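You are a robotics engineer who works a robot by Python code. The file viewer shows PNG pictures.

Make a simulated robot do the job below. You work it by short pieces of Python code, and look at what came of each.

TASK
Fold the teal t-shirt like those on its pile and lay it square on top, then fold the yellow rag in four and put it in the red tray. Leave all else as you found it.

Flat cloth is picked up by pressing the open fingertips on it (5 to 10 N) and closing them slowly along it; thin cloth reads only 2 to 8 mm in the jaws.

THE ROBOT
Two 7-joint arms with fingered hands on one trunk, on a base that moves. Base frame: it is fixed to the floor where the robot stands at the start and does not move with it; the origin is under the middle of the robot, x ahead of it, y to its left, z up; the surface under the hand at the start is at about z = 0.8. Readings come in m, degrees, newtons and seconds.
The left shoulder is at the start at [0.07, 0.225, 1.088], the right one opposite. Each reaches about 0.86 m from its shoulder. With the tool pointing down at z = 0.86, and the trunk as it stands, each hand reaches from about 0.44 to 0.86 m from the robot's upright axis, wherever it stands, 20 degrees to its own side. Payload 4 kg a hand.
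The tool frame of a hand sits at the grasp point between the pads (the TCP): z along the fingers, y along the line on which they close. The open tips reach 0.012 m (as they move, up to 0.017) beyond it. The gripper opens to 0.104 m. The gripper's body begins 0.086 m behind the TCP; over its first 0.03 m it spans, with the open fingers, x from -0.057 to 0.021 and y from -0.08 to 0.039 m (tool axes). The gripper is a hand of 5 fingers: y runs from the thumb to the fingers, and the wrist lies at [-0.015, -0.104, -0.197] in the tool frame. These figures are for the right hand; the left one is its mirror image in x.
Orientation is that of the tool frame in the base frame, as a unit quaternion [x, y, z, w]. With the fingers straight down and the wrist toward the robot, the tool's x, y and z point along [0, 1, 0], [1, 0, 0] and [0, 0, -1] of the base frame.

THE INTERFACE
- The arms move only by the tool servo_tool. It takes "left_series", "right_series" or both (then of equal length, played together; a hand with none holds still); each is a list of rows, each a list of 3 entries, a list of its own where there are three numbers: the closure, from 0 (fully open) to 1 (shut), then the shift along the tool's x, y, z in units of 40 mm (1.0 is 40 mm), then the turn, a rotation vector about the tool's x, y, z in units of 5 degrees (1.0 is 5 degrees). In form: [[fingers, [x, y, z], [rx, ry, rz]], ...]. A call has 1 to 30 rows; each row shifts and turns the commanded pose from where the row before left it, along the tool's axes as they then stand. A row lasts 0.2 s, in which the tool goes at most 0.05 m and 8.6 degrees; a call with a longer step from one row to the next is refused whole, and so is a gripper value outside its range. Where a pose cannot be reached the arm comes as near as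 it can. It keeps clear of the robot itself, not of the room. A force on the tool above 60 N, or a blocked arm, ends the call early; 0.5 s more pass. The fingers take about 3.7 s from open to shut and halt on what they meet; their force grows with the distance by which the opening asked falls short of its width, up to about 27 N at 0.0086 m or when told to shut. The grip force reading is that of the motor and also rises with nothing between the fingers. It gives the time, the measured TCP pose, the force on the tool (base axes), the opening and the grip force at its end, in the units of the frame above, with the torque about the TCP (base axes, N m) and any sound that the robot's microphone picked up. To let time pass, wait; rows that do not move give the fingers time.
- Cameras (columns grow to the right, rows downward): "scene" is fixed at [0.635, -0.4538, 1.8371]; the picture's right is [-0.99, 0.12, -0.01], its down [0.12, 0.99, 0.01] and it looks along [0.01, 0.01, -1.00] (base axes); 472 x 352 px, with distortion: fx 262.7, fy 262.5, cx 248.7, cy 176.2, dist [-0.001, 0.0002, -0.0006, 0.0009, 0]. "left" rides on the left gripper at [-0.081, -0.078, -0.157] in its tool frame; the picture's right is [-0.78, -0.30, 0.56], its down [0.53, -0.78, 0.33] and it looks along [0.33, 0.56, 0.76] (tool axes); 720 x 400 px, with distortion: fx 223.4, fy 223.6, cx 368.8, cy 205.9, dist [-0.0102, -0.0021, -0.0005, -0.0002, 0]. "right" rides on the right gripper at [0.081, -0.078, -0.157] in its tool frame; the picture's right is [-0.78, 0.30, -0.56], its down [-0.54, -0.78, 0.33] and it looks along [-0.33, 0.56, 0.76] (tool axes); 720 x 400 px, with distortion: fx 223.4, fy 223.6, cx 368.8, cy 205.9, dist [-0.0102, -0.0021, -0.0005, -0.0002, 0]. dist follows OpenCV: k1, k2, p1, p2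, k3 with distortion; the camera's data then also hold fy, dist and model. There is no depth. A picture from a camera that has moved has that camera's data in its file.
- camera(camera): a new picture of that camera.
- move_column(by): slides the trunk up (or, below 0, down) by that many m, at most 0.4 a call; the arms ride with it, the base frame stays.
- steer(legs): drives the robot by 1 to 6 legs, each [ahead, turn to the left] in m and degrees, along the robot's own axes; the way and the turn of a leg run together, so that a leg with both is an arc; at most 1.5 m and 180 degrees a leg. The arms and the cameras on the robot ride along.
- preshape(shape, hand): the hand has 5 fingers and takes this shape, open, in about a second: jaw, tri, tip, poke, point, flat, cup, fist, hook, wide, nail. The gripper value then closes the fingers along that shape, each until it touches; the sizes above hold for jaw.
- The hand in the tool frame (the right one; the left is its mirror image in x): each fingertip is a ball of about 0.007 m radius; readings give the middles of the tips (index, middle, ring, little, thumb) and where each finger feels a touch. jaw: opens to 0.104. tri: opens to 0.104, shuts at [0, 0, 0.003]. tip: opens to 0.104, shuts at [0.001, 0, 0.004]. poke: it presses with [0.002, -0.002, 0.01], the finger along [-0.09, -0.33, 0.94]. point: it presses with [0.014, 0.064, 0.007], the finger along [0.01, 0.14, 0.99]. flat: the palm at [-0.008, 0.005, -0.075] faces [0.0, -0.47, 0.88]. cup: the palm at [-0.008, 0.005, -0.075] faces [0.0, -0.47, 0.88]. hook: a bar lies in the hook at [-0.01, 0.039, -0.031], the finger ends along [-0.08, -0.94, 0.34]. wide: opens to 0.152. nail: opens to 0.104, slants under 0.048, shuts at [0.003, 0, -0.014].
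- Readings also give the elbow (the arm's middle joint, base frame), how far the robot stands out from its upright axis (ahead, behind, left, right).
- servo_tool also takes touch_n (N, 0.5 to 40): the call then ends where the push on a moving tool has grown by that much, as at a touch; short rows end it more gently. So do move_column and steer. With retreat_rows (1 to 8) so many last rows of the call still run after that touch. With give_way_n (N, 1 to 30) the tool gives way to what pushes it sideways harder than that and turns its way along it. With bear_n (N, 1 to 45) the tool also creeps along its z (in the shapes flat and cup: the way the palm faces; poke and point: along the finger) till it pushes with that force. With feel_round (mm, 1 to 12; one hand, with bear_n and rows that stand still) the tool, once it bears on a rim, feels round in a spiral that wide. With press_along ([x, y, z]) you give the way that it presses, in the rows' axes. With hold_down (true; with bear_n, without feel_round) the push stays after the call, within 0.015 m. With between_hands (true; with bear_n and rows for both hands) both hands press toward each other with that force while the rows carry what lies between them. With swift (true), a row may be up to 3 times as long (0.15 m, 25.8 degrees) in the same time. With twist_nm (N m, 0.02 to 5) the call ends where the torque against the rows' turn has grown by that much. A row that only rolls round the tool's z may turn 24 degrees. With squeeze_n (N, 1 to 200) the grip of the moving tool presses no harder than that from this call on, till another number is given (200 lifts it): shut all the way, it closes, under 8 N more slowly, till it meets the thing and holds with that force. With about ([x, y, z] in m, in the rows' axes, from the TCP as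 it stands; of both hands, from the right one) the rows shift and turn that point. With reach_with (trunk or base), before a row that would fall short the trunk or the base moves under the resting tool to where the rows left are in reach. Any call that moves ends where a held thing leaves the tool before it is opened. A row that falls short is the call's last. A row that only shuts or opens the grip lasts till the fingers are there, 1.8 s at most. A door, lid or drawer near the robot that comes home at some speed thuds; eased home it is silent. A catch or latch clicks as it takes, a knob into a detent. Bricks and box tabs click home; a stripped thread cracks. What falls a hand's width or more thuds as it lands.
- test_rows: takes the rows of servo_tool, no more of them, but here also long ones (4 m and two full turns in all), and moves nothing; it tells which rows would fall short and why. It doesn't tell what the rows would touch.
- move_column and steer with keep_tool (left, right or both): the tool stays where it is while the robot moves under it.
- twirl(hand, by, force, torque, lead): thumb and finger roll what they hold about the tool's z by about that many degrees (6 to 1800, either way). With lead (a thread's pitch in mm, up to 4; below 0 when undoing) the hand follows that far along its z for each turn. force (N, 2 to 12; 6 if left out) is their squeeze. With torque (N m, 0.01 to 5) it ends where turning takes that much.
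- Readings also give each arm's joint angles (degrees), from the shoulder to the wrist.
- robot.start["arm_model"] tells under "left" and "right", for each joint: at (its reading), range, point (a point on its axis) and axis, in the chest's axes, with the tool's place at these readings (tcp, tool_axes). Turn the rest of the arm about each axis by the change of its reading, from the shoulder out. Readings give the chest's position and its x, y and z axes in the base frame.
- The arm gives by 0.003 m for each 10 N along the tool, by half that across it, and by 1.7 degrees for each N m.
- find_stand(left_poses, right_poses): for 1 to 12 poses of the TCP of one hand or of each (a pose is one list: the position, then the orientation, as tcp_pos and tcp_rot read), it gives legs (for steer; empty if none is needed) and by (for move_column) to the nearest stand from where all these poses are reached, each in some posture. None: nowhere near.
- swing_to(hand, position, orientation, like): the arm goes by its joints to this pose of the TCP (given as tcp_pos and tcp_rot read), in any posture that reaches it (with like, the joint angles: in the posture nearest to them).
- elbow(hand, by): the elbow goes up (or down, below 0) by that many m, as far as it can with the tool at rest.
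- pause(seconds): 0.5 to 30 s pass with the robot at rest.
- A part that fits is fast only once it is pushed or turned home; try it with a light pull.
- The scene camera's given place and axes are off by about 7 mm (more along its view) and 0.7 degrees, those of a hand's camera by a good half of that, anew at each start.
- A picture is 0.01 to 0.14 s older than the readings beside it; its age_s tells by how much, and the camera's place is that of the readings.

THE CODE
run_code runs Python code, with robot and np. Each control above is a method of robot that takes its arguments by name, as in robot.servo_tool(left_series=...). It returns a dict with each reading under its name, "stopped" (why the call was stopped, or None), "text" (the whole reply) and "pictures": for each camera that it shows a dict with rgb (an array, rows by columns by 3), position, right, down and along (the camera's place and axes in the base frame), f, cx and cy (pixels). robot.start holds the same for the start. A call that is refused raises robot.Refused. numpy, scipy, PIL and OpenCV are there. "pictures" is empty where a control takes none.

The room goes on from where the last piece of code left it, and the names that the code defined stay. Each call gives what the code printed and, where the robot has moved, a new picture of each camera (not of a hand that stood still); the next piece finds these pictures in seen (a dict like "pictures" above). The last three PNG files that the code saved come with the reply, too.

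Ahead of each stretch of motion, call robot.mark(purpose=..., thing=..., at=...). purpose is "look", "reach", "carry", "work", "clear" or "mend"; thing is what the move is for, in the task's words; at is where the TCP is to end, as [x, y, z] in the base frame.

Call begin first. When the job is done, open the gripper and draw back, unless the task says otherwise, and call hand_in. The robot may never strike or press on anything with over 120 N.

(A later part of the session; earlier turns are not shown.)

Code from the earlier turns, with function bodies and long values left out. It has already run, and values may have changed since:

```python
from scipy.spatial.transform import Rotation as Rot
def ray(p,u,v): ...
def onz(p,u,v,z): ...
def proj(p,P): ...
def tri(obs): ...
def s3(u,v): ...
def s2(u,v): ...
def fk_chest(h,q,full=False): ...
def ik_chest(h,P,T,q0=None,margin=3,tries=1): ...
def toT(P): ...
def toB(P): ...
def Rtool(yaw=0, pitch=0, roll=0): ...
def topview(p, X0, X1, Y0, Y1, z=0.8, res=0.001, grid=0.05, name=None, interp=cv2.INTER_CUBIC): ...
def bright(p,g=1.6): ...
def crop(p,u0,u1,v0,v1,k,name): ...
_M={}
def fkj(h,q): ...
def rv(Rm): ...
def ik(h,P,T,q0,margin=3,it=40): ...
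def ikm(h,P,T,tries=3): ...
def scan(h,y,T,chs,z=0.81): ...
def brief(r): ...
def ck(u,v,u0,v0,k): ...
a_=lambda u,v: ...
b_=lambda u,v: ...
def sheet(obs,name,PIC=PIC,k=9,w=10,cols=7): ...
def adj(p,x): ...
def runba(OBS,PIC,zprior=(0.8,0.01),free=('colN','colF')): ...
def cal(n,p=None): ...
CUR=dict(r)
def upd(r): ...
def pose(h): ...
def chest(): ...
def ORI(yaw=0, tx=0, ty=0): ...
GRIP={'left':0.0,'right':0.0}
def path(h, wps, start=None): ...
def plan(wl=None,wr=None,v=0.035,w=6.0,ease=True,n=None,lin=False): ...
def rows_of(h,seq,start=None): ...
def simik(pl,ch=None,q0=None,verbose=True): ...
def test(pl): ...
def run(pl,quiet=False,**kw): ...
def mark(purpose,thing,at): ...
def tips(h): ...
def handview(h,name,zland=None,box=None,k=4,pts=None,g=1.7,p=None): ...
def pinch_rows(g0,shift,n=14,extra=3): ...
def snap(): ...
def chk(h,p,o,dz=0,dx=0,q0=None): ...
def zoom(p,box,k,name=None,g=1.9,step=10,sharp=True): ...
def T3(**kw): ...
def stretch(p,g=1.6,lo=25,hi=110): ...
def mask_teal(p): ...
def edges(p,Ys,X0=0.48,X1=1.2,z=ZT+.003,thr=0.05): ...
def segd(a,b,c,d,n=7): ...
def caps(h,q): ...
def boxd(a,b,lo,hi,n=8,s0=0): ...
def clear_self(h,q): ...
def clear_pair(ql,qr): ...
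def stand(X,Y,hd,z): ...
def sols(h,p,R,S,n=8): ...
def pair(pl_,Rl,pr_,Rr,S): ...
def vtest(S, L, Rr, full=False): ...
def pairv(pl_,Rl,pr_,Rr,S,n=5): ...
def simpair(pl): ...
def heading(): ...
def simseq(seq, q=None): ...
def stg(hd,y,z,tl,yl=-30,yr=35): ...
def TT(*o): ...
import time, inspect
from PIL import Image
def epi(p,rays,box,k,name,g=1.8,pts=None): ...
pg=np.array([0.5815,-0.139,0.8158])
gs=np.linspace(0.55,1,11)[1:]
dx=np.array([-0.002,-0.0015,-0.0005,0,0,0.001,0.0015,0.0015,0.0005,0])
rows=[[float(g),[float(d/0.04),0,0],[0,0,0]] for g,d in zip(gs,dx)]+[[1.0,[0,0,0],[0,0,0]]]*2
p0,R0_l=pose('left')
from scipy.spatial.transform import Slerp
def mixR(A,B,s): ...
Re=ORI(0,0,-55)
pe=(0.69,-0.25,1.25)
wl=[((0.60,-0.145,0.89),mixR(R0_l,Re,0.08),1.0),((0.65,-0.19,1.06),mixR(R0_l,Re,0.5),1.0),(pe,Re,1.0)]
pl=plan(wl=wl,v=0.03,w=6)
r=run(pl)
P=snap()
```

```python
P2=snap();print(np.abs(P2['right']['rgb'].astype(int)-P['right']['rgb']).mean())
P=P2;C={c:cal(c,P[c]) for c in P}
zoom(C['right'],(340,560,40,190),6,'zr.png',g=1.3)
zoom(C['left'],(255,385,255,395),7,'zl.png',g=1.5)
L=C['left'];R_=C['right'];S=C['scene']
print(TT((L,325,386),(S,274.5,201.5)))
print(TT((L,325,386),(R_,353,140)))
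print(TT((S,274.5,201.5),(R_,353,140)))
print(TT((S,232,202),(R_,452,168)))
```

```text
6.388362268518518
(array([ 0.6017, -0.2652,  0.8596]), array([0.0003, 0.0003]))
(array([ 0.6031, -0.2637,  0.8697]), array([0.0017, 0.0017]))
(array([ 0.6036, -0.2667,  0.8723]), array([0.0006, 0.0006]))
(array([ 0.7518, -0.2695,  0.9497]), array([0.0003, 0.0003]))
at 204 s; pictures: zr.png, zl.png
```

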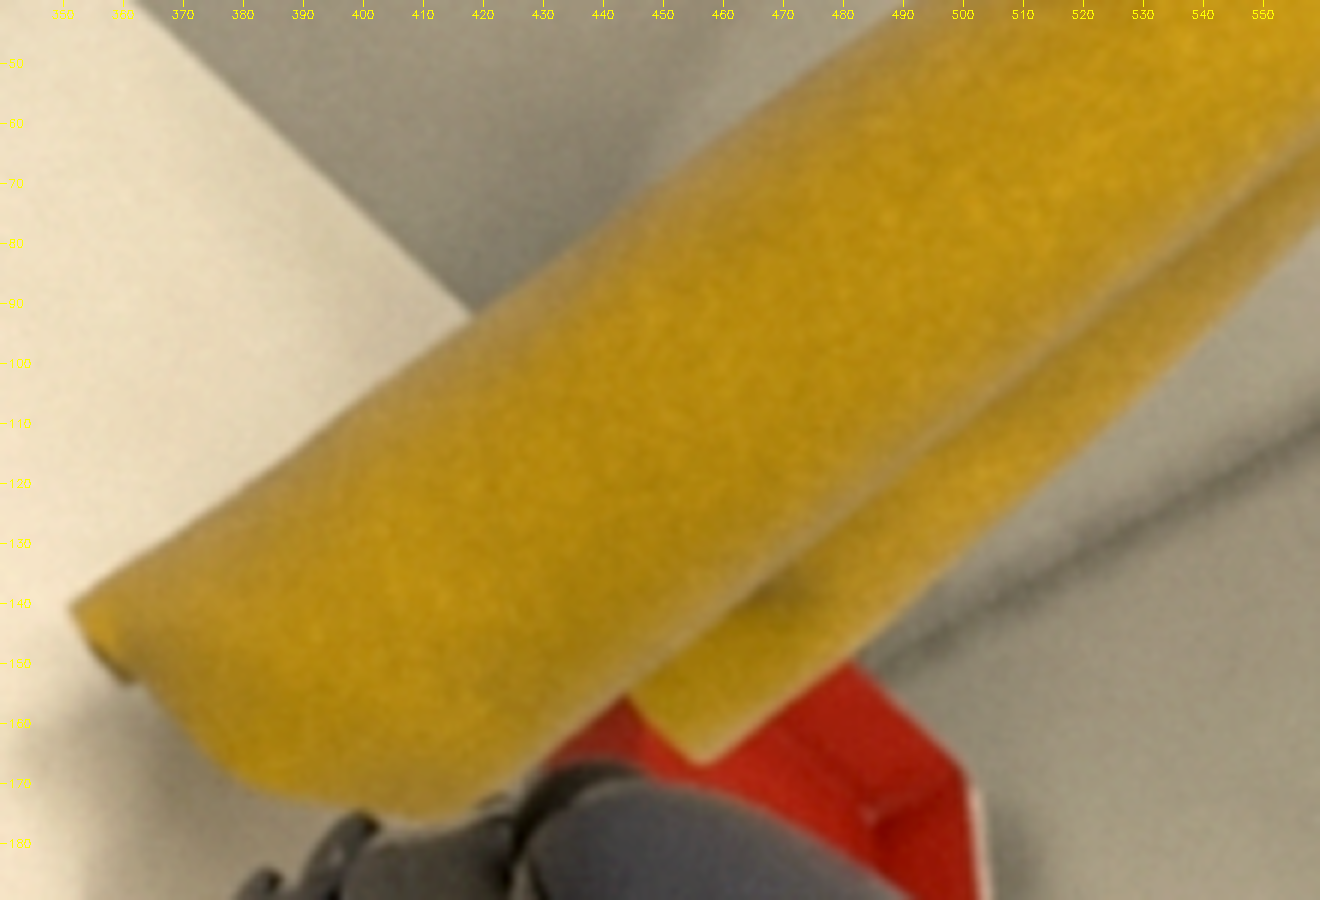

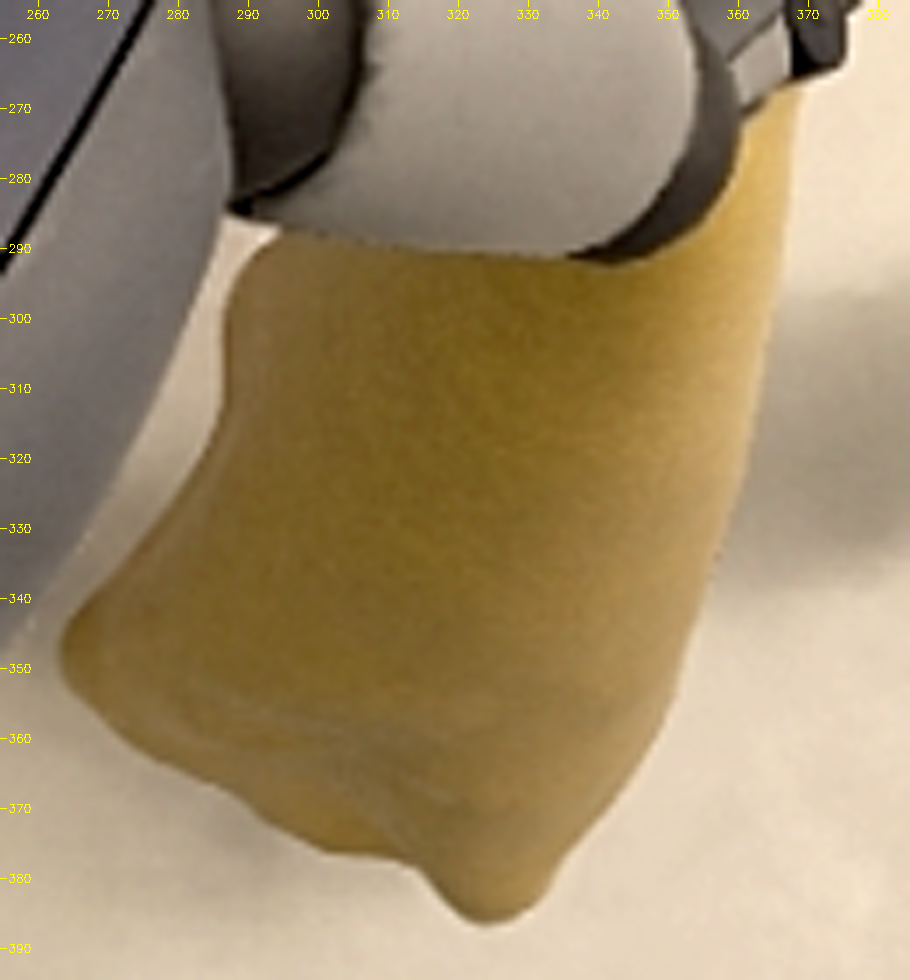

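```python
def Rzy(z,y):
    z=np.array(z,float);z/=np.linalg.norm(z);y=np.array(y,float);y-=z*(y@z);y/=np.linalg.norm(y)
    return np.stack([np.cross(y,z),y,z],1)
for o in [((S,262,187),(R_,382,171)),((S,255,188),(R_,405,176)),((S,248,196),(R_,425,171))]:
    print(TT(*o))
a=np.radians(15)
Rr=Rzy((0,np.cos(a),np.sin(a)),(0,0,1))
for Rl,pL,pR in [(ORI(0,0,-70),(0.69,-0.42,1.45),(0.76,-0.57,1.08)),(ORI(0,0,-55),(0.69,-0.42,1.45),(0.74,-0.57,1.08))]:
    pl=plan(wl=[(pL,Rl,1.0)],wr=[(pR,Rr,0.45)],v=0.025,w=6.5)
    simik(pl);t=test(pl)
    print('wrist',np.array(pR)+Rr@np.array([-0.015,-0.104,-0.197]),'cam',np.array(pR)+Rr@np.array([0.081,-0.078,-0.157]))
    print(min((p+R@np.array([-0.015,-0.104,-0.197]))[2] for p,R,g in pl['right']))
```

```text
(array([ 0.6522, -0.3208,  0.9065]), array([0.0013, 0.0013]))
(array([ 0.679 , -0.3194,  0.925 ]), array([0.0039, 0.0039]))
(array([ 0.7044, -0.2937,  0.935 ]), array([0.0065, 0.0065]))
left n 20 max err mm 0.2 at 2 q [127.  42. -89. 112.  97. -32. 106.] elbow [0.4513 0.0391 1.4237]
right n 20 max err mm 0.2 at 12 q [ 18.  21.  -4.  65. 163. -94. -96.] elbow [ 0.4691 -0.7388  0.9824]
every row is in reach
left fingertips at the last pose, as now bent (base frame): [[0.642, -0.508, 1.455], [0.643, -0.501, 1.438], [0.64, -0.493, 1.424], [0.644, -0.477, 1.414], [0.635, -0.5, 1.45]]
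right fingertips at the last pose, as now bent (base frame): [[0.677, -0.668, 1.133], [0.694, -0.67, 1.134], [0.711, -0.676, 1.133], [0.724, -0.693, 1.127], [0.687, -0.641, 1.028]]
wrist [ 0.775  -0.7334  0.9286] cam [ 0.679  -0.7015  0.964 ]
0.9285563621807403
left n 20 max err mm 0.3 at 7 q [131.  37. -87. 105. 106. -48.  93.] elbow [0.4571 0.0145 1.4501]
right n 20 max err mm 0.2 at 4 q [ 14.  21.  -2.  70. 163. -92. -96.] elbow [ 0.448  -0.7428  0.9751]
every row is in reach
left fingertips at the last pose, as now bent (base frame): [[0.642, -0.509, 1.453], [0.643, -0.498, 1.439], [0.64, -0.486, 1.428], [0.645, -0.468, 1.422], [0.635, -0.5, 1.45]]
right fingertips at the last pose, as now bent (base frame): [[0.657, -0.665, 1.134], [0.674, -0.667, 1.134], [0.691, -0.673, 1.134], [0.704, -0.691, 1.127], [0.667, -0.639, 1.028]]
wrist [ 0.755  -0.7334  0.9286] cam [ 0.659  -0.7015  0.964 ]
0.9285563621807403
at 204 s; pictures: scene
```

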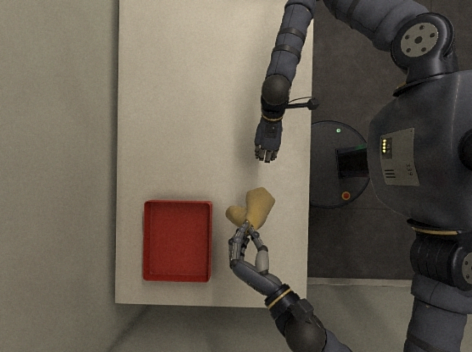

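```python
print([np.round(toT(onz(L,263,347,z)),3) for z in (0.90,0.92,0.94,0.96)],[np.round(toT(onz(L,287,300,z)),3) for z in (0.92,0.94,0.96)])
print([np.round(toT(onz(S,u,v,0.95)),3) for u,v in [(227,209),(233,202),(240,203),(247,207),(232,217),(239,224)]])
print(robot.start['arm_model']['right']['range'])
```

```text
[array([ 0.691, -0.16 ,  0.9  ]), array([ 0.688, -0.161,  0.92 ]), array([ 0.685, -0.161,  0.94 ]), array([ 0.682, -0.161,  0.96 ])] [array([ 0.759, -0.207,  0.92 ]), array([ 0.753, -0.205,  0.94 ]), array([ 0.747, -0.203,  0.96 ])]
[array([ 0.768, -0.246,  0.95 ]), array([ 0.749, -0.27 ,  0.95 ]), array([ 0.725, -0.267,  0.95 ]), array([ 0.701, -0.254,  0.95 ]), array([ 0.751, -0.219,  0.95 ]), array([ 0.727, -0.196,  0.95 ])]
[[-66.0, 170.0], [-23.0, 147.0], [-147.0, 147.0], [2.0, 144.0], [-164.0, 164.0], [-115.0, 115.0], [-172.0, 172.0]]
at 204 s; pictures: none, as the robot has not moved
```

```python
def Rz(d): return Rot.from_euler('z',d,degrees=True).as_matrix()
def margins(h,q):
    rg=_M[h]['rg'];return float(np.min(np.minimum(q-rg[:,0],rg[:,1]-q)))
def simh(h,seq,q0=None,ch=None):
    cp,cR=chest() if ch is None else ch;q=np.array(CUR[h+'_joint angles'] if q0 is None else q0,float);es=[];tv=0;mg=999;ez=9
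    for p,R,g in seq:
        q2,e,pts=ik(h,cR.T@(p-cp),cR.T@R,q,margin=1);es.append(e);tv+=np.abs(q2-q).max();q=q2;mg=min(mg,margins(h,q));ez=min(ez,(cR@pts[3]+cp)[2])
    return q,max(es),tv,mg,cR@pts[3]+cp
rel=np.array([0.722-0.69,-0.265+0.25,0.965-1.25]);n0=np.array([-0.3,-0.95,0]);n0/=np.linalg.norm(n0);t0=np.array([n0[1],-n0[0],0]);print(t0)
for apex in [(0.68,-0.42,1.48)]:
  for psi in (-30,0,30,60,90):
    Rl=Rz(psi)@ORI(0,0,-65)
    ql,el,tvl,mgl,_=simh('left',plan(wl=[(apex,Rl,1.0)])['left'])
    print('psi',psi,'LEFT err %.1f'%(el*1000),np.round(ql),'mg %.0f'%mgl)
    for e in (30,45,60,75,90):
        z=Rz(psi)@(-t0*np.cos(np.radians(e))+np.array([0,0,1])*np.sin(np.radians(e)));y=Rz(psi)@n0
        Rr=Rzy(z,y);pr=np.array(apex)+Rz(psi)@rel
        seq=plan(wr=[(pr-z*0.08,Rr,0.5),(pr,Rr,0.5)])['right']
        q,er,tv,mg,el=simh('right',seq)
        print('    e',e,'err %.1f'%(er*1000),np.round(q),'travel %.0f mg %.0f'%(tv,mg),'elbow',np.round(el,2),'rot %.0f'%np.degrees(np.linalg.norm(rv(pose('right')[1].T@Rr))))
```

```text
[-0.9536  0.3011  0.    ]
psi -30 LEFT err 0.2 [114.  32. -74.  86. 141. -54.  47.] mg 21
    e 30 err 154.4 [ 128.  -22. -145.   99.  114. -114.  -91.] travel 164 mg 1 elbow [ 0.57 -0.47  1.44] rot 159
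    e 45 err 183.3 [ 128.  -22. -146.  101.  113. -114.  -83.] travel 173 mg 1 elbow [ 0.56 -0.47  1.44] rot 164
    e 60 err 210.4 [ 129.  -22. -146.  103.  114. -114.  -73.] travel 183 mg 1 elbow [ 0.56 -0.47  1.45] rot 169
    e 75 err 240.5 [ 129.  -22. -146.  103.  118. -114.  -60.] travel 185 mg 1 elbow [ 0.56 -0.47  1.45] rot 175
    e 90 err 75.8 [  26.  -22.    9.   68.  163. -114. -148.] travel 219 mg 1 elbow [ 0.47 -0.5   1.  ] rot 180
psi 0 LEFT err 0.1 [130.  40. -86. 107. 106. -41.  99.] mg 21
    e 30 err 122.1 [ 128.  -22. -141.  109.   90. -114.  -91.] travel 151 mg 1 elbow [ 0.56 -0.47  1.44] rot 174
    e 45 err 155.3 [ 127.  -22. -146.  109.   88. -114.  -82.] travel 156 mg 1 elbow [ 0.57 -0.47  1.44] rot 175
    e 60 err 184.3 [ 128.  -22. -146.  107.   90. -114.  -74.] travel 162 mg 1 elbow [ 0.56 -0.47  1.44] rot 177
    e 75 err 213.0 [ 128.  -22. -146.  105.   94. -114.  -62.] travel 167 mg 1 elbow [ 0.56 -0.47  1.44] rot 178
    e 90 err 88.3 [  32.  -22.   14.   55.  163. -114. -119.] travel 191 mg 1 elbow [ 0.5  -0.5   1.02] rot 180
psi 30 LEFT err 0.2 [141.  32. -86. 115.  78. -65. 146.] mg 16
    e 30 err 104.7 [-19. -22. -13. 127. 163. -12. -97.] travel 213 mg 1 elbow [ 0.24 -0.52  0.98] rot 171
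    e 45 err 104.6 [-14. -22. -10. 117. 163. -30. -93.] travel 192 mg 1 elbow [ 0.27 -0.52  0.97] rot 173
    e 60 err 107.4 [ -6. -22.  -5. 105. 163. -48. -89.] travel 188 mg 1 elbow [ 0.31 -0.52  0.96] rot 175
    e 75 err 110.6 [  5. -22.  -0.  90. 163. -68. -88.] travel 183 mg 1 elbow [ 0.37 -0.51  0.97] rot 178
    e 90 err 110.9 [  39.  -22.   18.   38.  163. -114.  -90.] travel 172 mg 1 elbow [ 0.53 -0.49  1.04] rot 180
psi 60 LEFT err 0.2 [147.  14. -87. 109.  78. -96. 168.] mg 4
    e 30 err 25.0 [-19. -22. -20. 128. 163.  -3. -86.] travel 178 mg 1 elbow [ 0.24 -0.52  0.98] rot 157
    e 45 err 34.6 [-16. -22. -16. 119. 163. -20. -77.] travel 173 mg 1 elbow [ 0.26 -0.52  0.97] rot 162
    e 60 err 51.3 [-11. -22. -12. 109. 163. -35. -69.] travel 175 mg 1 elbow [ 0.28 -0.52  0.97] rot 168
    e 75 err 73.0 [ -4. -22.  -9. 100. 163. -49. -62.] travel 177 mg 1 elbow [ 0.32 -0.52  0.96] rot 174
    e 90 err 97.7 [  4. -22.  -5.  90. 163. -64. -57.] travel 173 mg 1 elbow [ 0.36 -0.51  0.97] rot 180
psi 90 LEFT err 24.4 [ 169.   -9. -112.   84.  106.  -99.  171.] mg 1
    e 30 err 0.2 [ -7.   6. -25. 130. 159.   8. -49.] travel 137 mg 1 elbow [ 0.32 -0.67  0.94] rot 144
    e 45 err 0.3 [-11.  -7. -21. 121. 159. -12. -48.] travel 149 mg 1 elbow [ 0.29 -0.6   0.95] rot 152
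    e 60 err 0.3 [-12. -19. -17. 111. 159. -30. -45.] travel 158 mg 1 elbow [ 0.28 -0.53  0.96] rot 161
    e 75 err 19.9 [ -8. -22. -15. 103. 163. -42. -41.] travel 167 mg 1 elbow [ 0.29 -0.52  0.97] rot 171
    e 90 err 56.5 [ -5. -22. -13.  99. 163. -49. -33.] travel 165 mg 1 elbow [ 0.31 -0.51  0.96] rot 180
at 204 s; pictures: none, as the robot has not moved
```

```python
for Rend,pe in [(ORI(0,0,-62),(0.675,0.05,0.93)),(ORI(-15,0,-60),(0.675,0.05,0.93))]:
    wl=[((0.70,-0.275,1.195),ORI(0,0,-55),1.0),((0.695,-0.19,1.115),ORI(0,0,-57),1.0),((0.685,-0.06,1.01),mixR(ORI(0,0,-57),Rend,0.6),1.0),(pe,Rend,1.0)]
    pl=plan(wl=wl,v=0.028,w=6)
    simik(pl);t=test(pl)
    print('wrist',np.array(pe)+Rend@np.array([0.015,-0.104,-0.197]),'cam',np.array(pe)+Rend@np.array([-0.081,-0.078,-0.157]))
```

```text
left n 21 max err mm 0.3 at 7 q [ 35.  67. -59.  58. 163. -64. -39.] elbow [0.3238 0.1129 1.1573]
every row is in reach
left fingertips at the last pose, as now bent (base frame): [[0.684, -0.04, 0.935], [0.685, -0.031, 0.919], [0.682, -0.02, 0.906], [0.687, -0.003, 0.899], [0.677, -0.031, 0.931]]
wrist [0.571  0.231  1.0092] cam [0.597  0.1506 1.0752]
left n 21 max err mm 0.3 at 7 q [ 33.  61. -52.  49. 161. -74. -53.] elbow [0.3395 0.0997 1.1326]
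every row is in reach
left fingertips at the last pose, as now bent (base frame): [[0.682, -0.041, 0.936], [0.688, -0.032, 0.922], [0.689, -0.021, 0.909], [0.697, -0.005, 0.903], [0.677, -0.031, 0.931]]
wrist [0.5784 0.2413 0.9926] cam [0.5787 0.1569 1.0588]
at 204 s; pictures: scene
```

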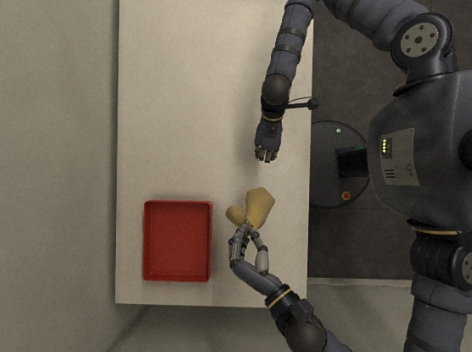

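```python
pr0,Rr0=pose('right')
Rend=ORI(0,0,-60);pe=(0.675,-0.09,0.93)
wl=[((0.69,-0.36,1.24),ORI(0,0,-55),1.0),((0.695,-0.42,1.195),ORI(0,0,-55),1.0),((0.693,-0.335,1.115),ORI(0,0,-57),1.0),((0.685,-0.205,1.01),ORI(0,0,-58),1.0),(pe,Rend,1.0)]
wr=[((0.64,-0.57,0.985),Rr0,0.2),((0.645,-0.61,0.99),Rr0,0.3),((0.645,-0.61,0.99),Rr0,0.4),((0.645,-0.61,0.99),Rr0,0.45),((0.645,-0.61,0.99),Rr0,0.45)]
pl=plan(wl=wl,wr=wr,v=0.026,w=6)
simik(pl);t=test(pl)
if 'every row is in reach' in t['text']:
    mark('work','yellow rag',pe)
    r=run(pl)
    time.sleep(1.0)
    P=snap();C={c:cal(c,P[c]) for c in P};P_lay=P
    Image.fromarray(bright(P['left'],1.5)['rgb']).resize((1440,800),Image.LANCZOS).save('l.png')
    Image.fromarray(bright(P['right'],1.5)['rgb']).resize((1440,800),Image.LANCZOS).save('r.png')
    zoom(P['scene'],(190,320,130,280),7,'s.png',g=1.4)
```

```text
left n 29 max err mm 0.3 at 0 q [  93.   66. -144.   90.   37.   38.  104.] elbow [0.3807 0.1189 1.2599]
right n 29 max err mm 0.3 at 8 q [ 46.  79. -59. 125. 101. -55. -42.] elbow [ 0.448  -0.9478  1.2199]
every row is in reach
left fingertips at the last pose, as now bent (base frame): [[0.667, -0.179, 0.935], [0.668, -0.169, 0.92], [0.666, -0.158, 0.907], [0.67, -0.14, 0.9], [0.66, -0.17, 0.931]]
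right fingertips at the last pose, as now bent (base frame): [[0.57, -0.63, 0.987], [0.587, -0.633, 0.987], [0.604, -0.636, 0.991], [0.618, -0.64, 1.008], [0.555, -0.738, 0.987]]
t 210.6 stopped None base [0.1836, -0.4517, 1.1] chest [0.1836, -0.4526, 1.2694]
  left T [ 0.6749 -0.089   0.9306] F [ 0.2 -2.1 -0.7] w 0.004 gf 16.0 q [77.7, 70.8, -122.2, 89.7, 18.1, 35.0, 117.4]
  right T [ 0.645  -0.61    0.9903] F [-0.4  2.1  3.2] w 0.0578 gf 0.0 q [45.2, 78.6, -57.7, 124.6, 100.8, -55.0, -42.3]
at 211 s; pictures: scene, right, left, l.png, r.png, s.png
```

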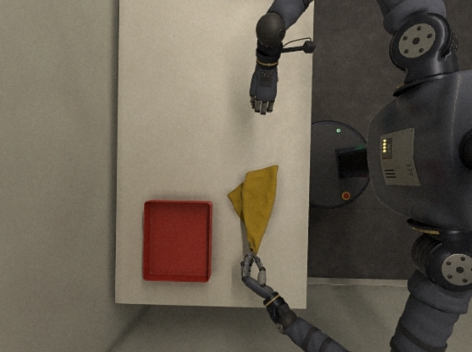

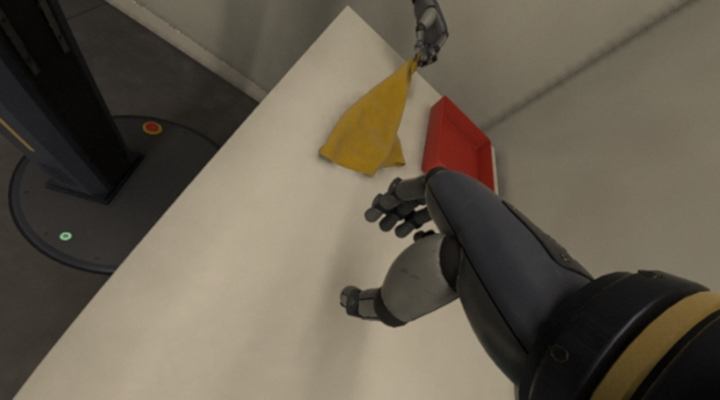

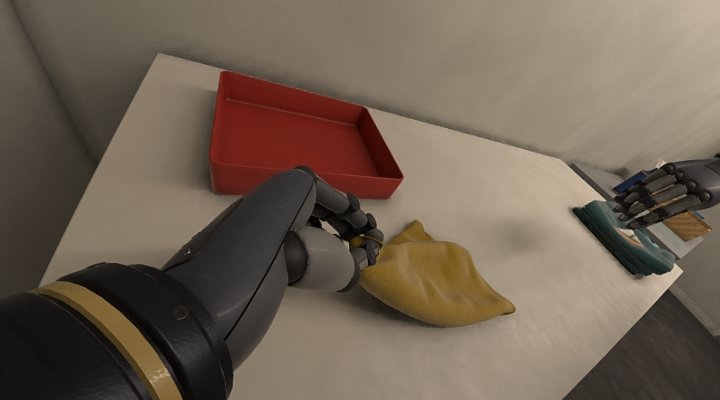

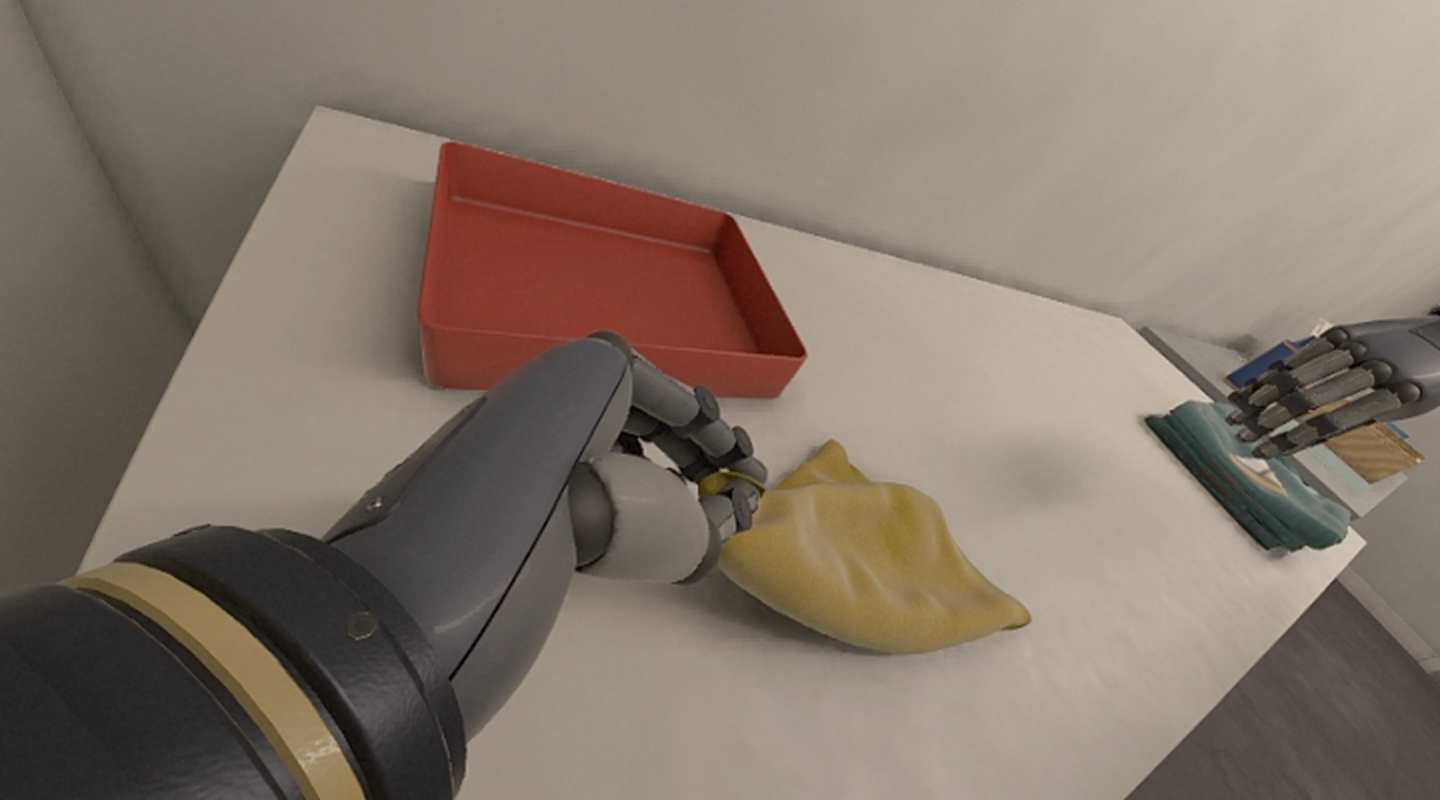

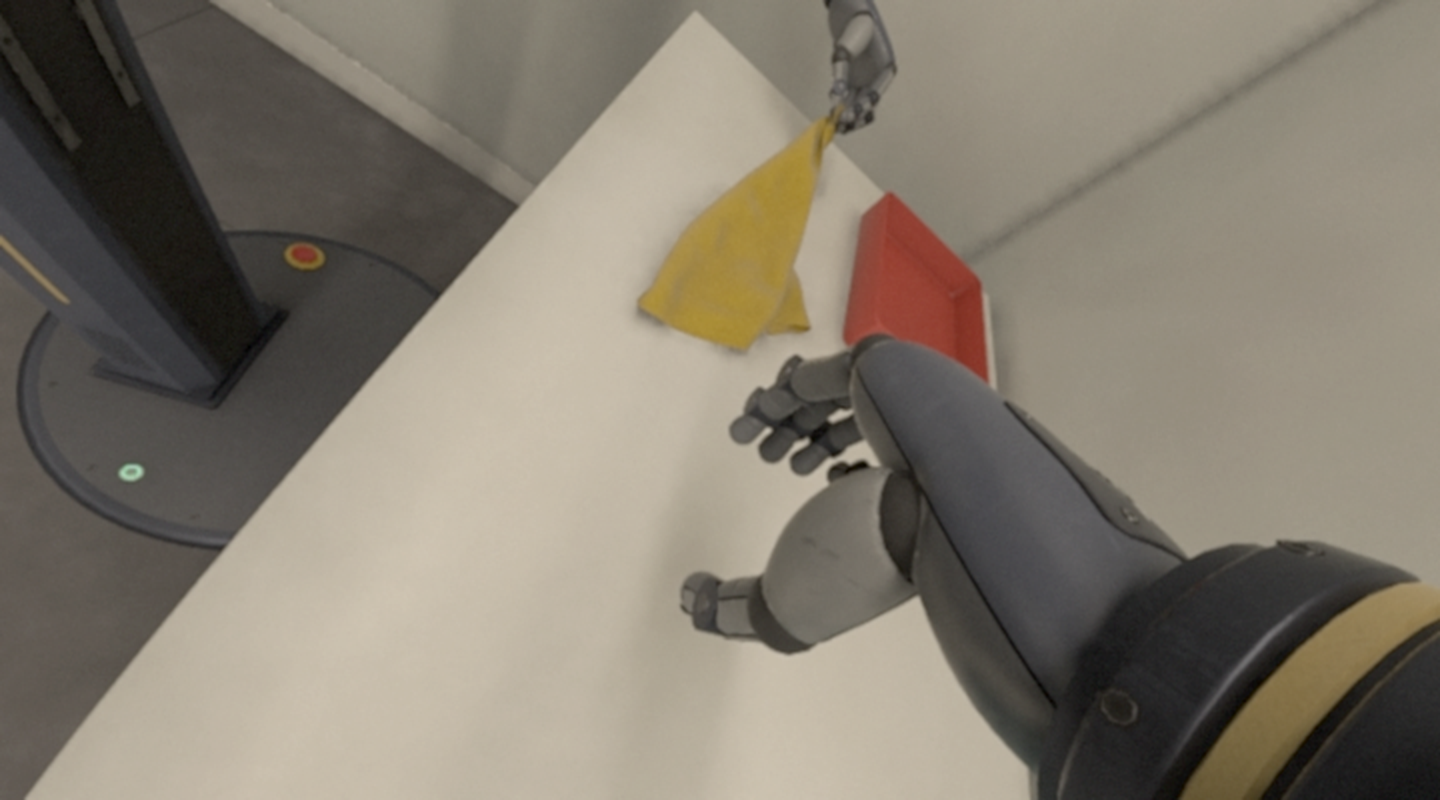

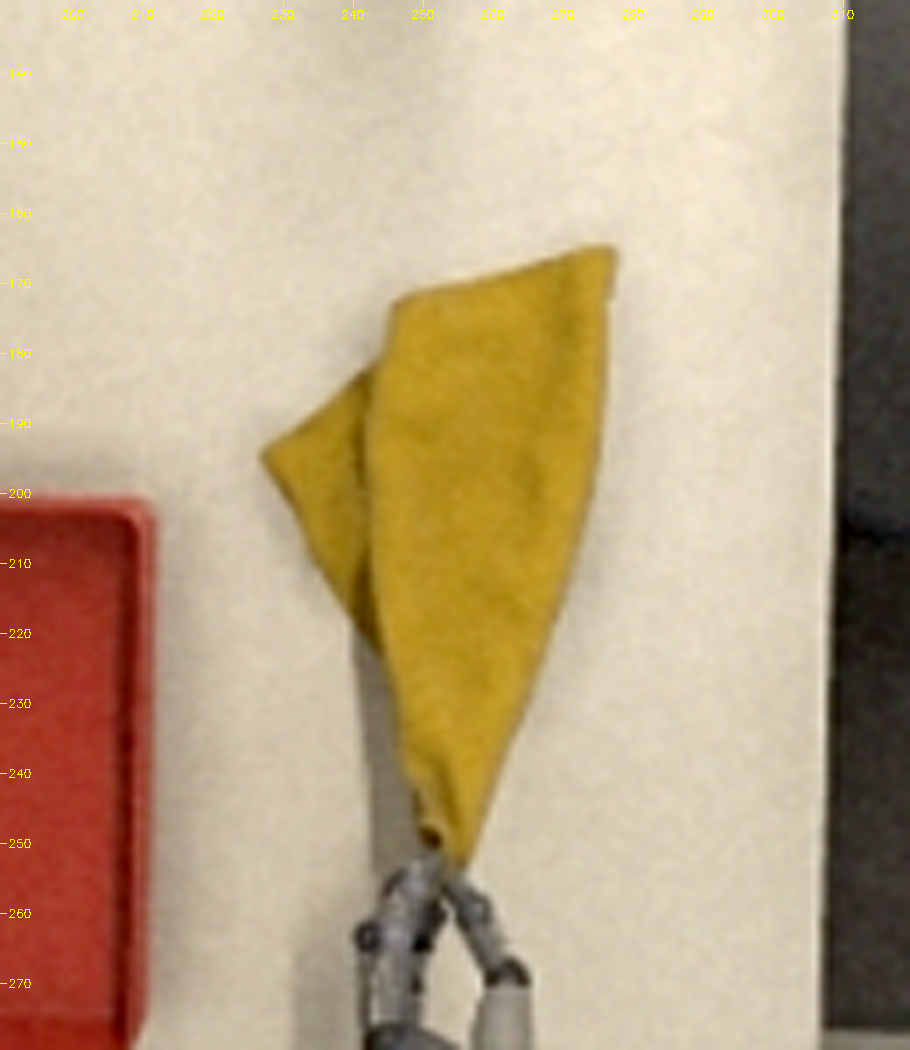

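```python
def avgsnap(n=4):
    Ps=[snap() for _ in range(n)];out={}
    for c in Ps[0]:
        d=dict(Ps[-1][c]);d['rgb']=np.mean([p[c]['rgb'].astype(np.float32) for p in Ps],0).round().astype(np.uint8);out[c]=d
    return out
P=avgsnap(5);C={c:cal(c,P[c]) for c in P};L=C['left'];R_=C['right'];S=C['scene'];P_lay=P
zoom(R_,(310,430,50,185),8,'zr.png',g=1.3)
zoom(L,(350,525,205,335),7,'zl.png',g=1.4)
zoom(S,(220,285,155,260),10,'zs.png',g=1.1)
```

```text
at 211 s; pictures: zr.png, zl.png, zs.png
```

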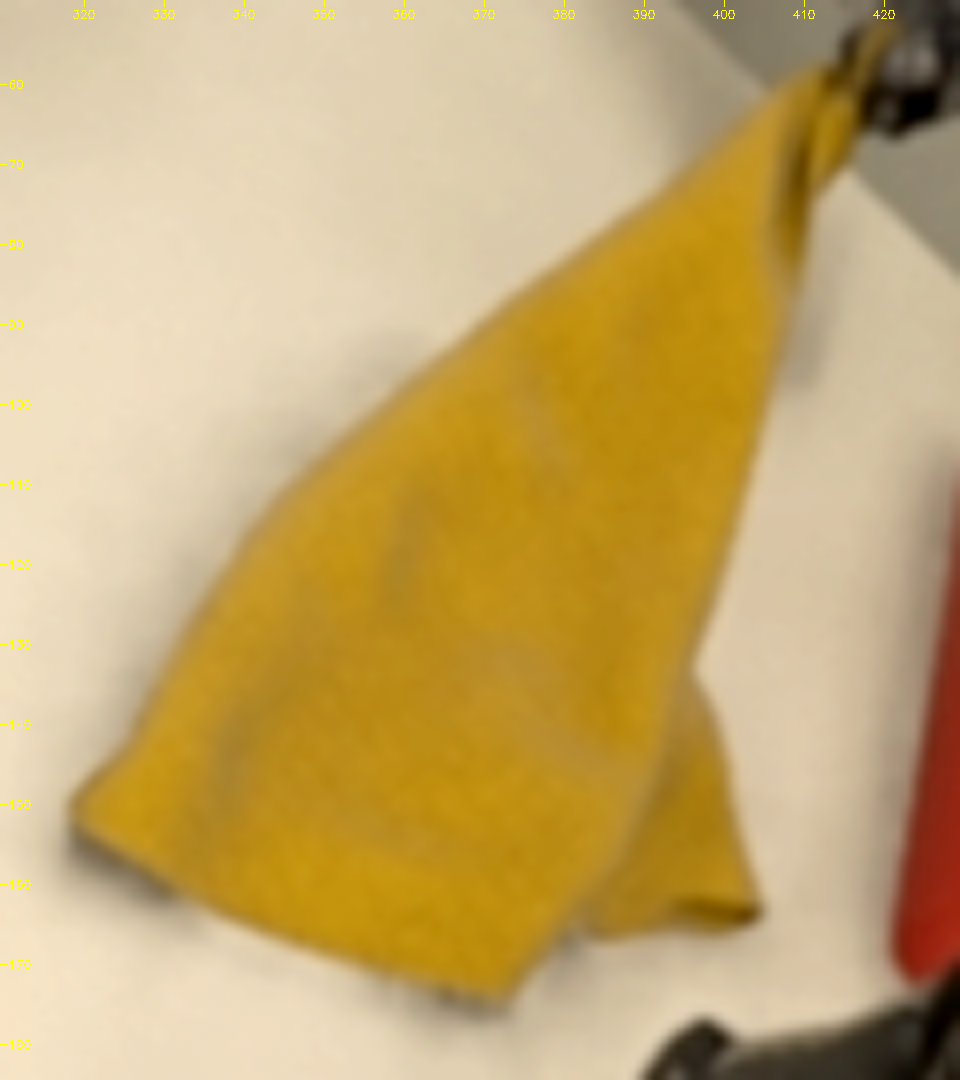

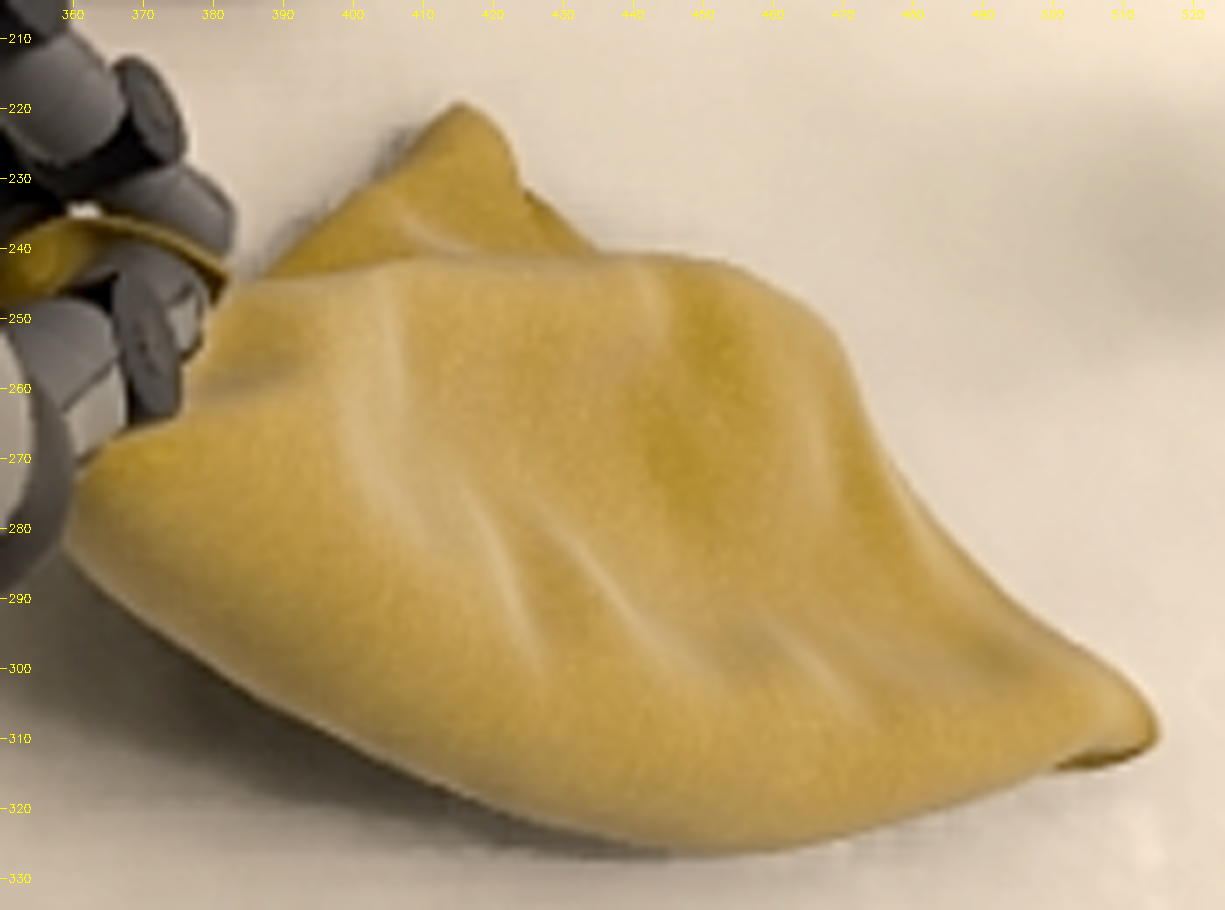

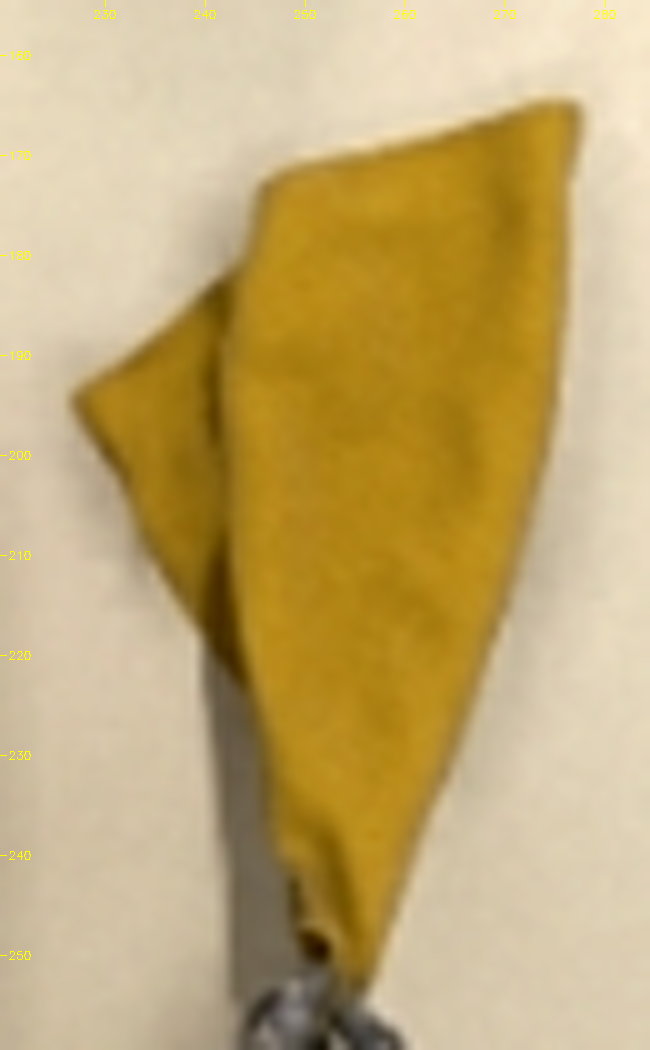

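```python
O=pose('left')[0]
F={'D':[(R_,319,151),(L,515,309),(S,277.5,165.5)],'G':[(R_,372,174),(S,246.5,172.5)],'G3':[(R_,372,174),(S,246.5,172.5),(L,467,252)],'H':[(R_,404.5,163.5),(L,415,219.5),(S,227,194.5)],
 'J':[(R_,384.5,166),(S,243,182)]}
for k,o in F.items():
    X,e=TT(*o);print(k,X,e,'r',round(np.linalg.norm(X-O),3))
Image.fromarray(topview(bright(R_,1.4),0.52,0.86,-0.48,-0.14,z=0.808,res=0.0004)).save('t1.png')
Image.fromarray(topview(bright(S,1.2),0.52,0.86,-0.48,-0.14,z=0.808,res=0.0004)).save('t2.png')
zoom(R_,(355,415,140,185),18,'zr.png',g=1.3,step=5)
```

```text
D [ 0.59   -0.4001  0.8154] [0.0007 0.0007 0.0006] r 0.342
G [ 0.7083 -0.3697  0.8102] [0.0005 0.0005] r 0.307
G3 [ 0.707  -0.3707  0.8118] [0.0003 0.0019 0.0019] r 0.307
H [ 0.7827 -0.282   0.8121] [0.0007 0.001  0.0009] r 0.251
J [ 0.7243 -0.3345  0.8181] [0.0034 0.0034] r 0.274
at 211 s; pictures: t1.png, t2.png, zr.png
```

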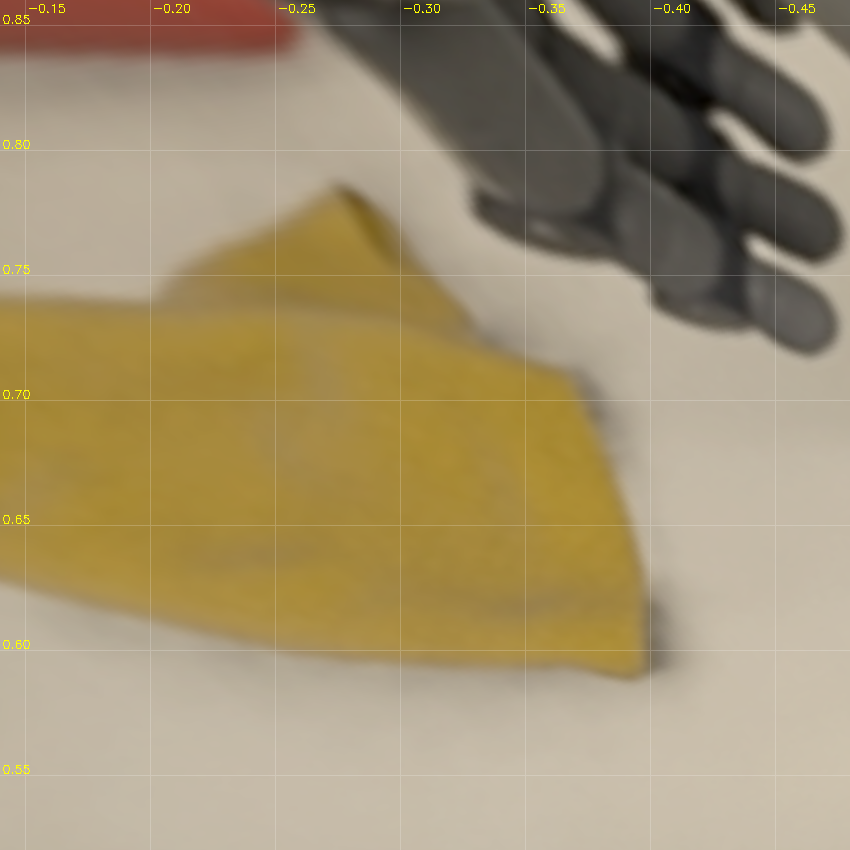

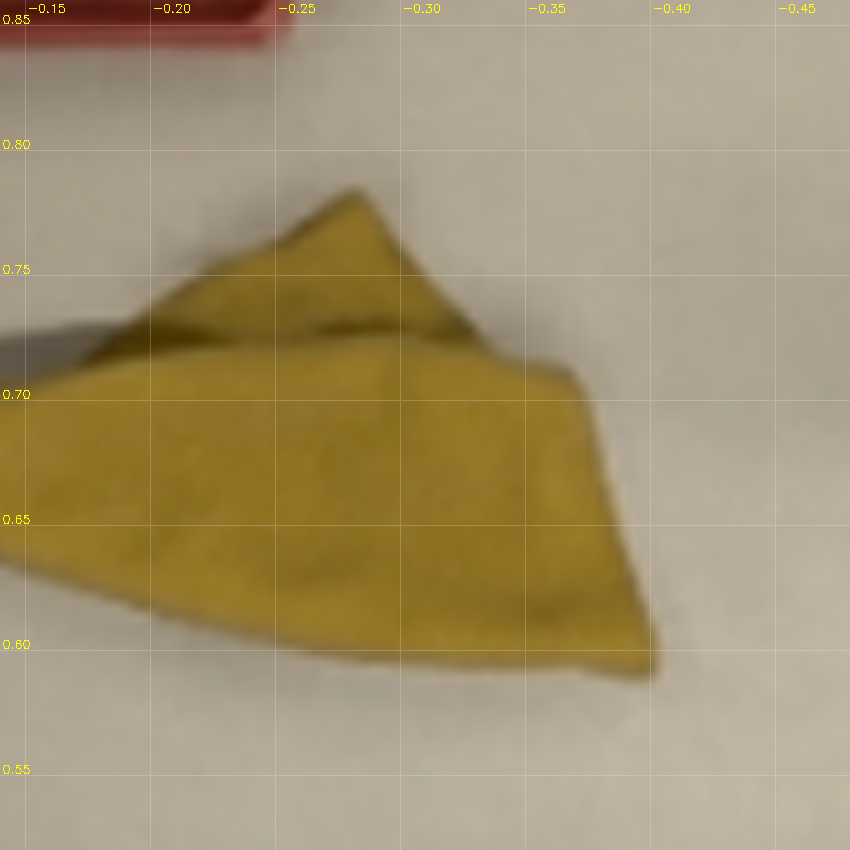

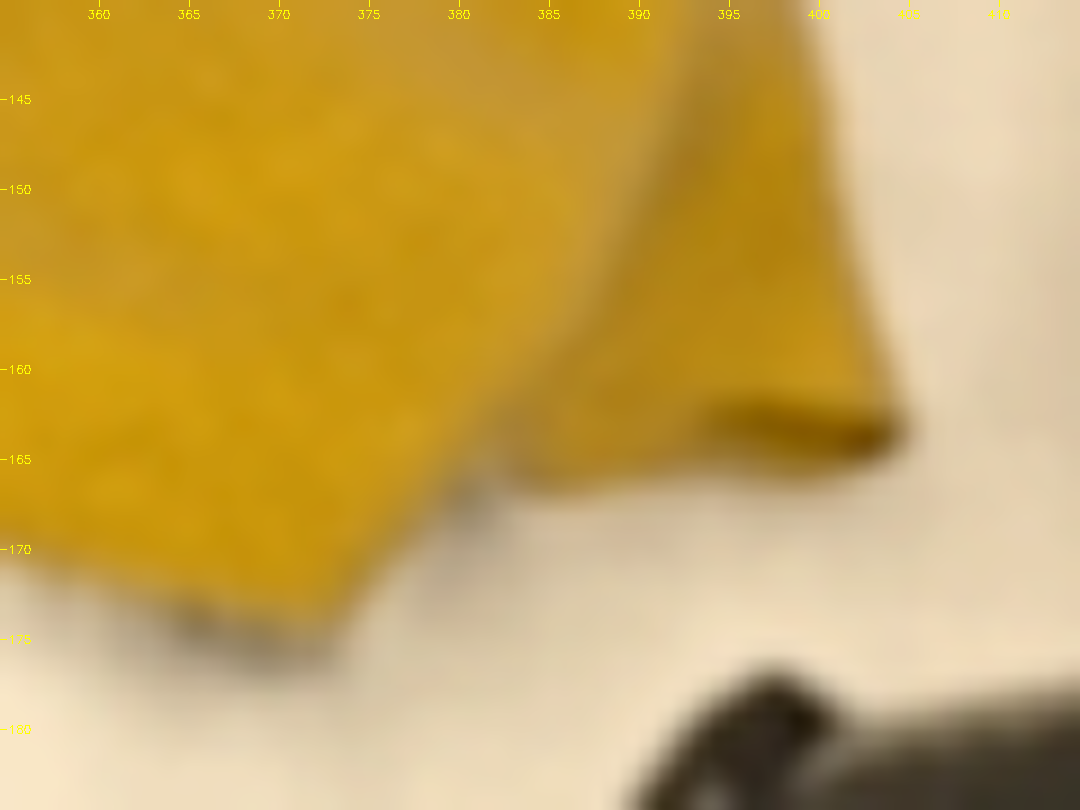

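```python
Rh=Rtool(118,22);ph=np.array([0.762,-0.375,0.872])
pl=plan(wr=[(ph,Rh,0.55)],v=0.035,w=6)
simik(pl);t=test(pl)
print('cam',ph+Rh@np.array([0.081,-0.078,-0.157]),'wrist',ph+Rh@np.array([-0.015,-0.104,-0.197]))
if 'every row is in reach' in t['text']:
    mark('reach','yellow rag',ph)
    r=run(pl)
    P=avgsnap(4);C={c:cal(c,P[c]) for c in P};L=C['left'];R_=C['right'];S=C['scene'];P_j=P
    print(proj(R_,toB([(0.724,-0.335,0.81),(0.783,-0.282,0.812),(0.708,-0.37,0.81)])))
    zoom(R_,(250,430,130,310),6,'zr.png',g=1.3)
```

```text
right n 11 max err mm 0.2 at 0 q [ 52.  18. -62.  54. 113. -77. -94.] elbow [ 0.6054 -0.6908  1.0822]
every row is in reach
right fingertips at the last pose, as now bent (base frame): [[0.692, -0.435, 0.881], [0.708, -0.429, 0.881], [0.723, -0.424, 0.885], [0.739, -0.423, 0.894], [0.722, -0.496, 0.855]]
cam [ 0.752  -0.5288  0.9883] wrist [ 0.8552 -0.5183  1.0157]
t 213.4 stopped None base [0.1836, -0.4517, 1.1] chest [0.1838, -0.4523, 1.2696]
  left T [ 0.6749 -0.0887  0.9306] F [-0.4 -1.7 -0.6] w 0.004 gf 15.6 q [77.8, 70.8, -122.3, 89.8, 18.2, 34.9, 117.4]
  right T [ 0.762  -0.3743  0.8713] F [-1.3  0.4 -0.3] w 0.0466 gf 0.1 q [51.9, 18.0, -60.5, 53.2, 112.7, -77.3, -94.0]
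[[328.1359 235.4917]
 [380.8467 253.399 ]
 [297.9917 236.6549]]
at 213 s; pictures: scene, right, zr.png
```

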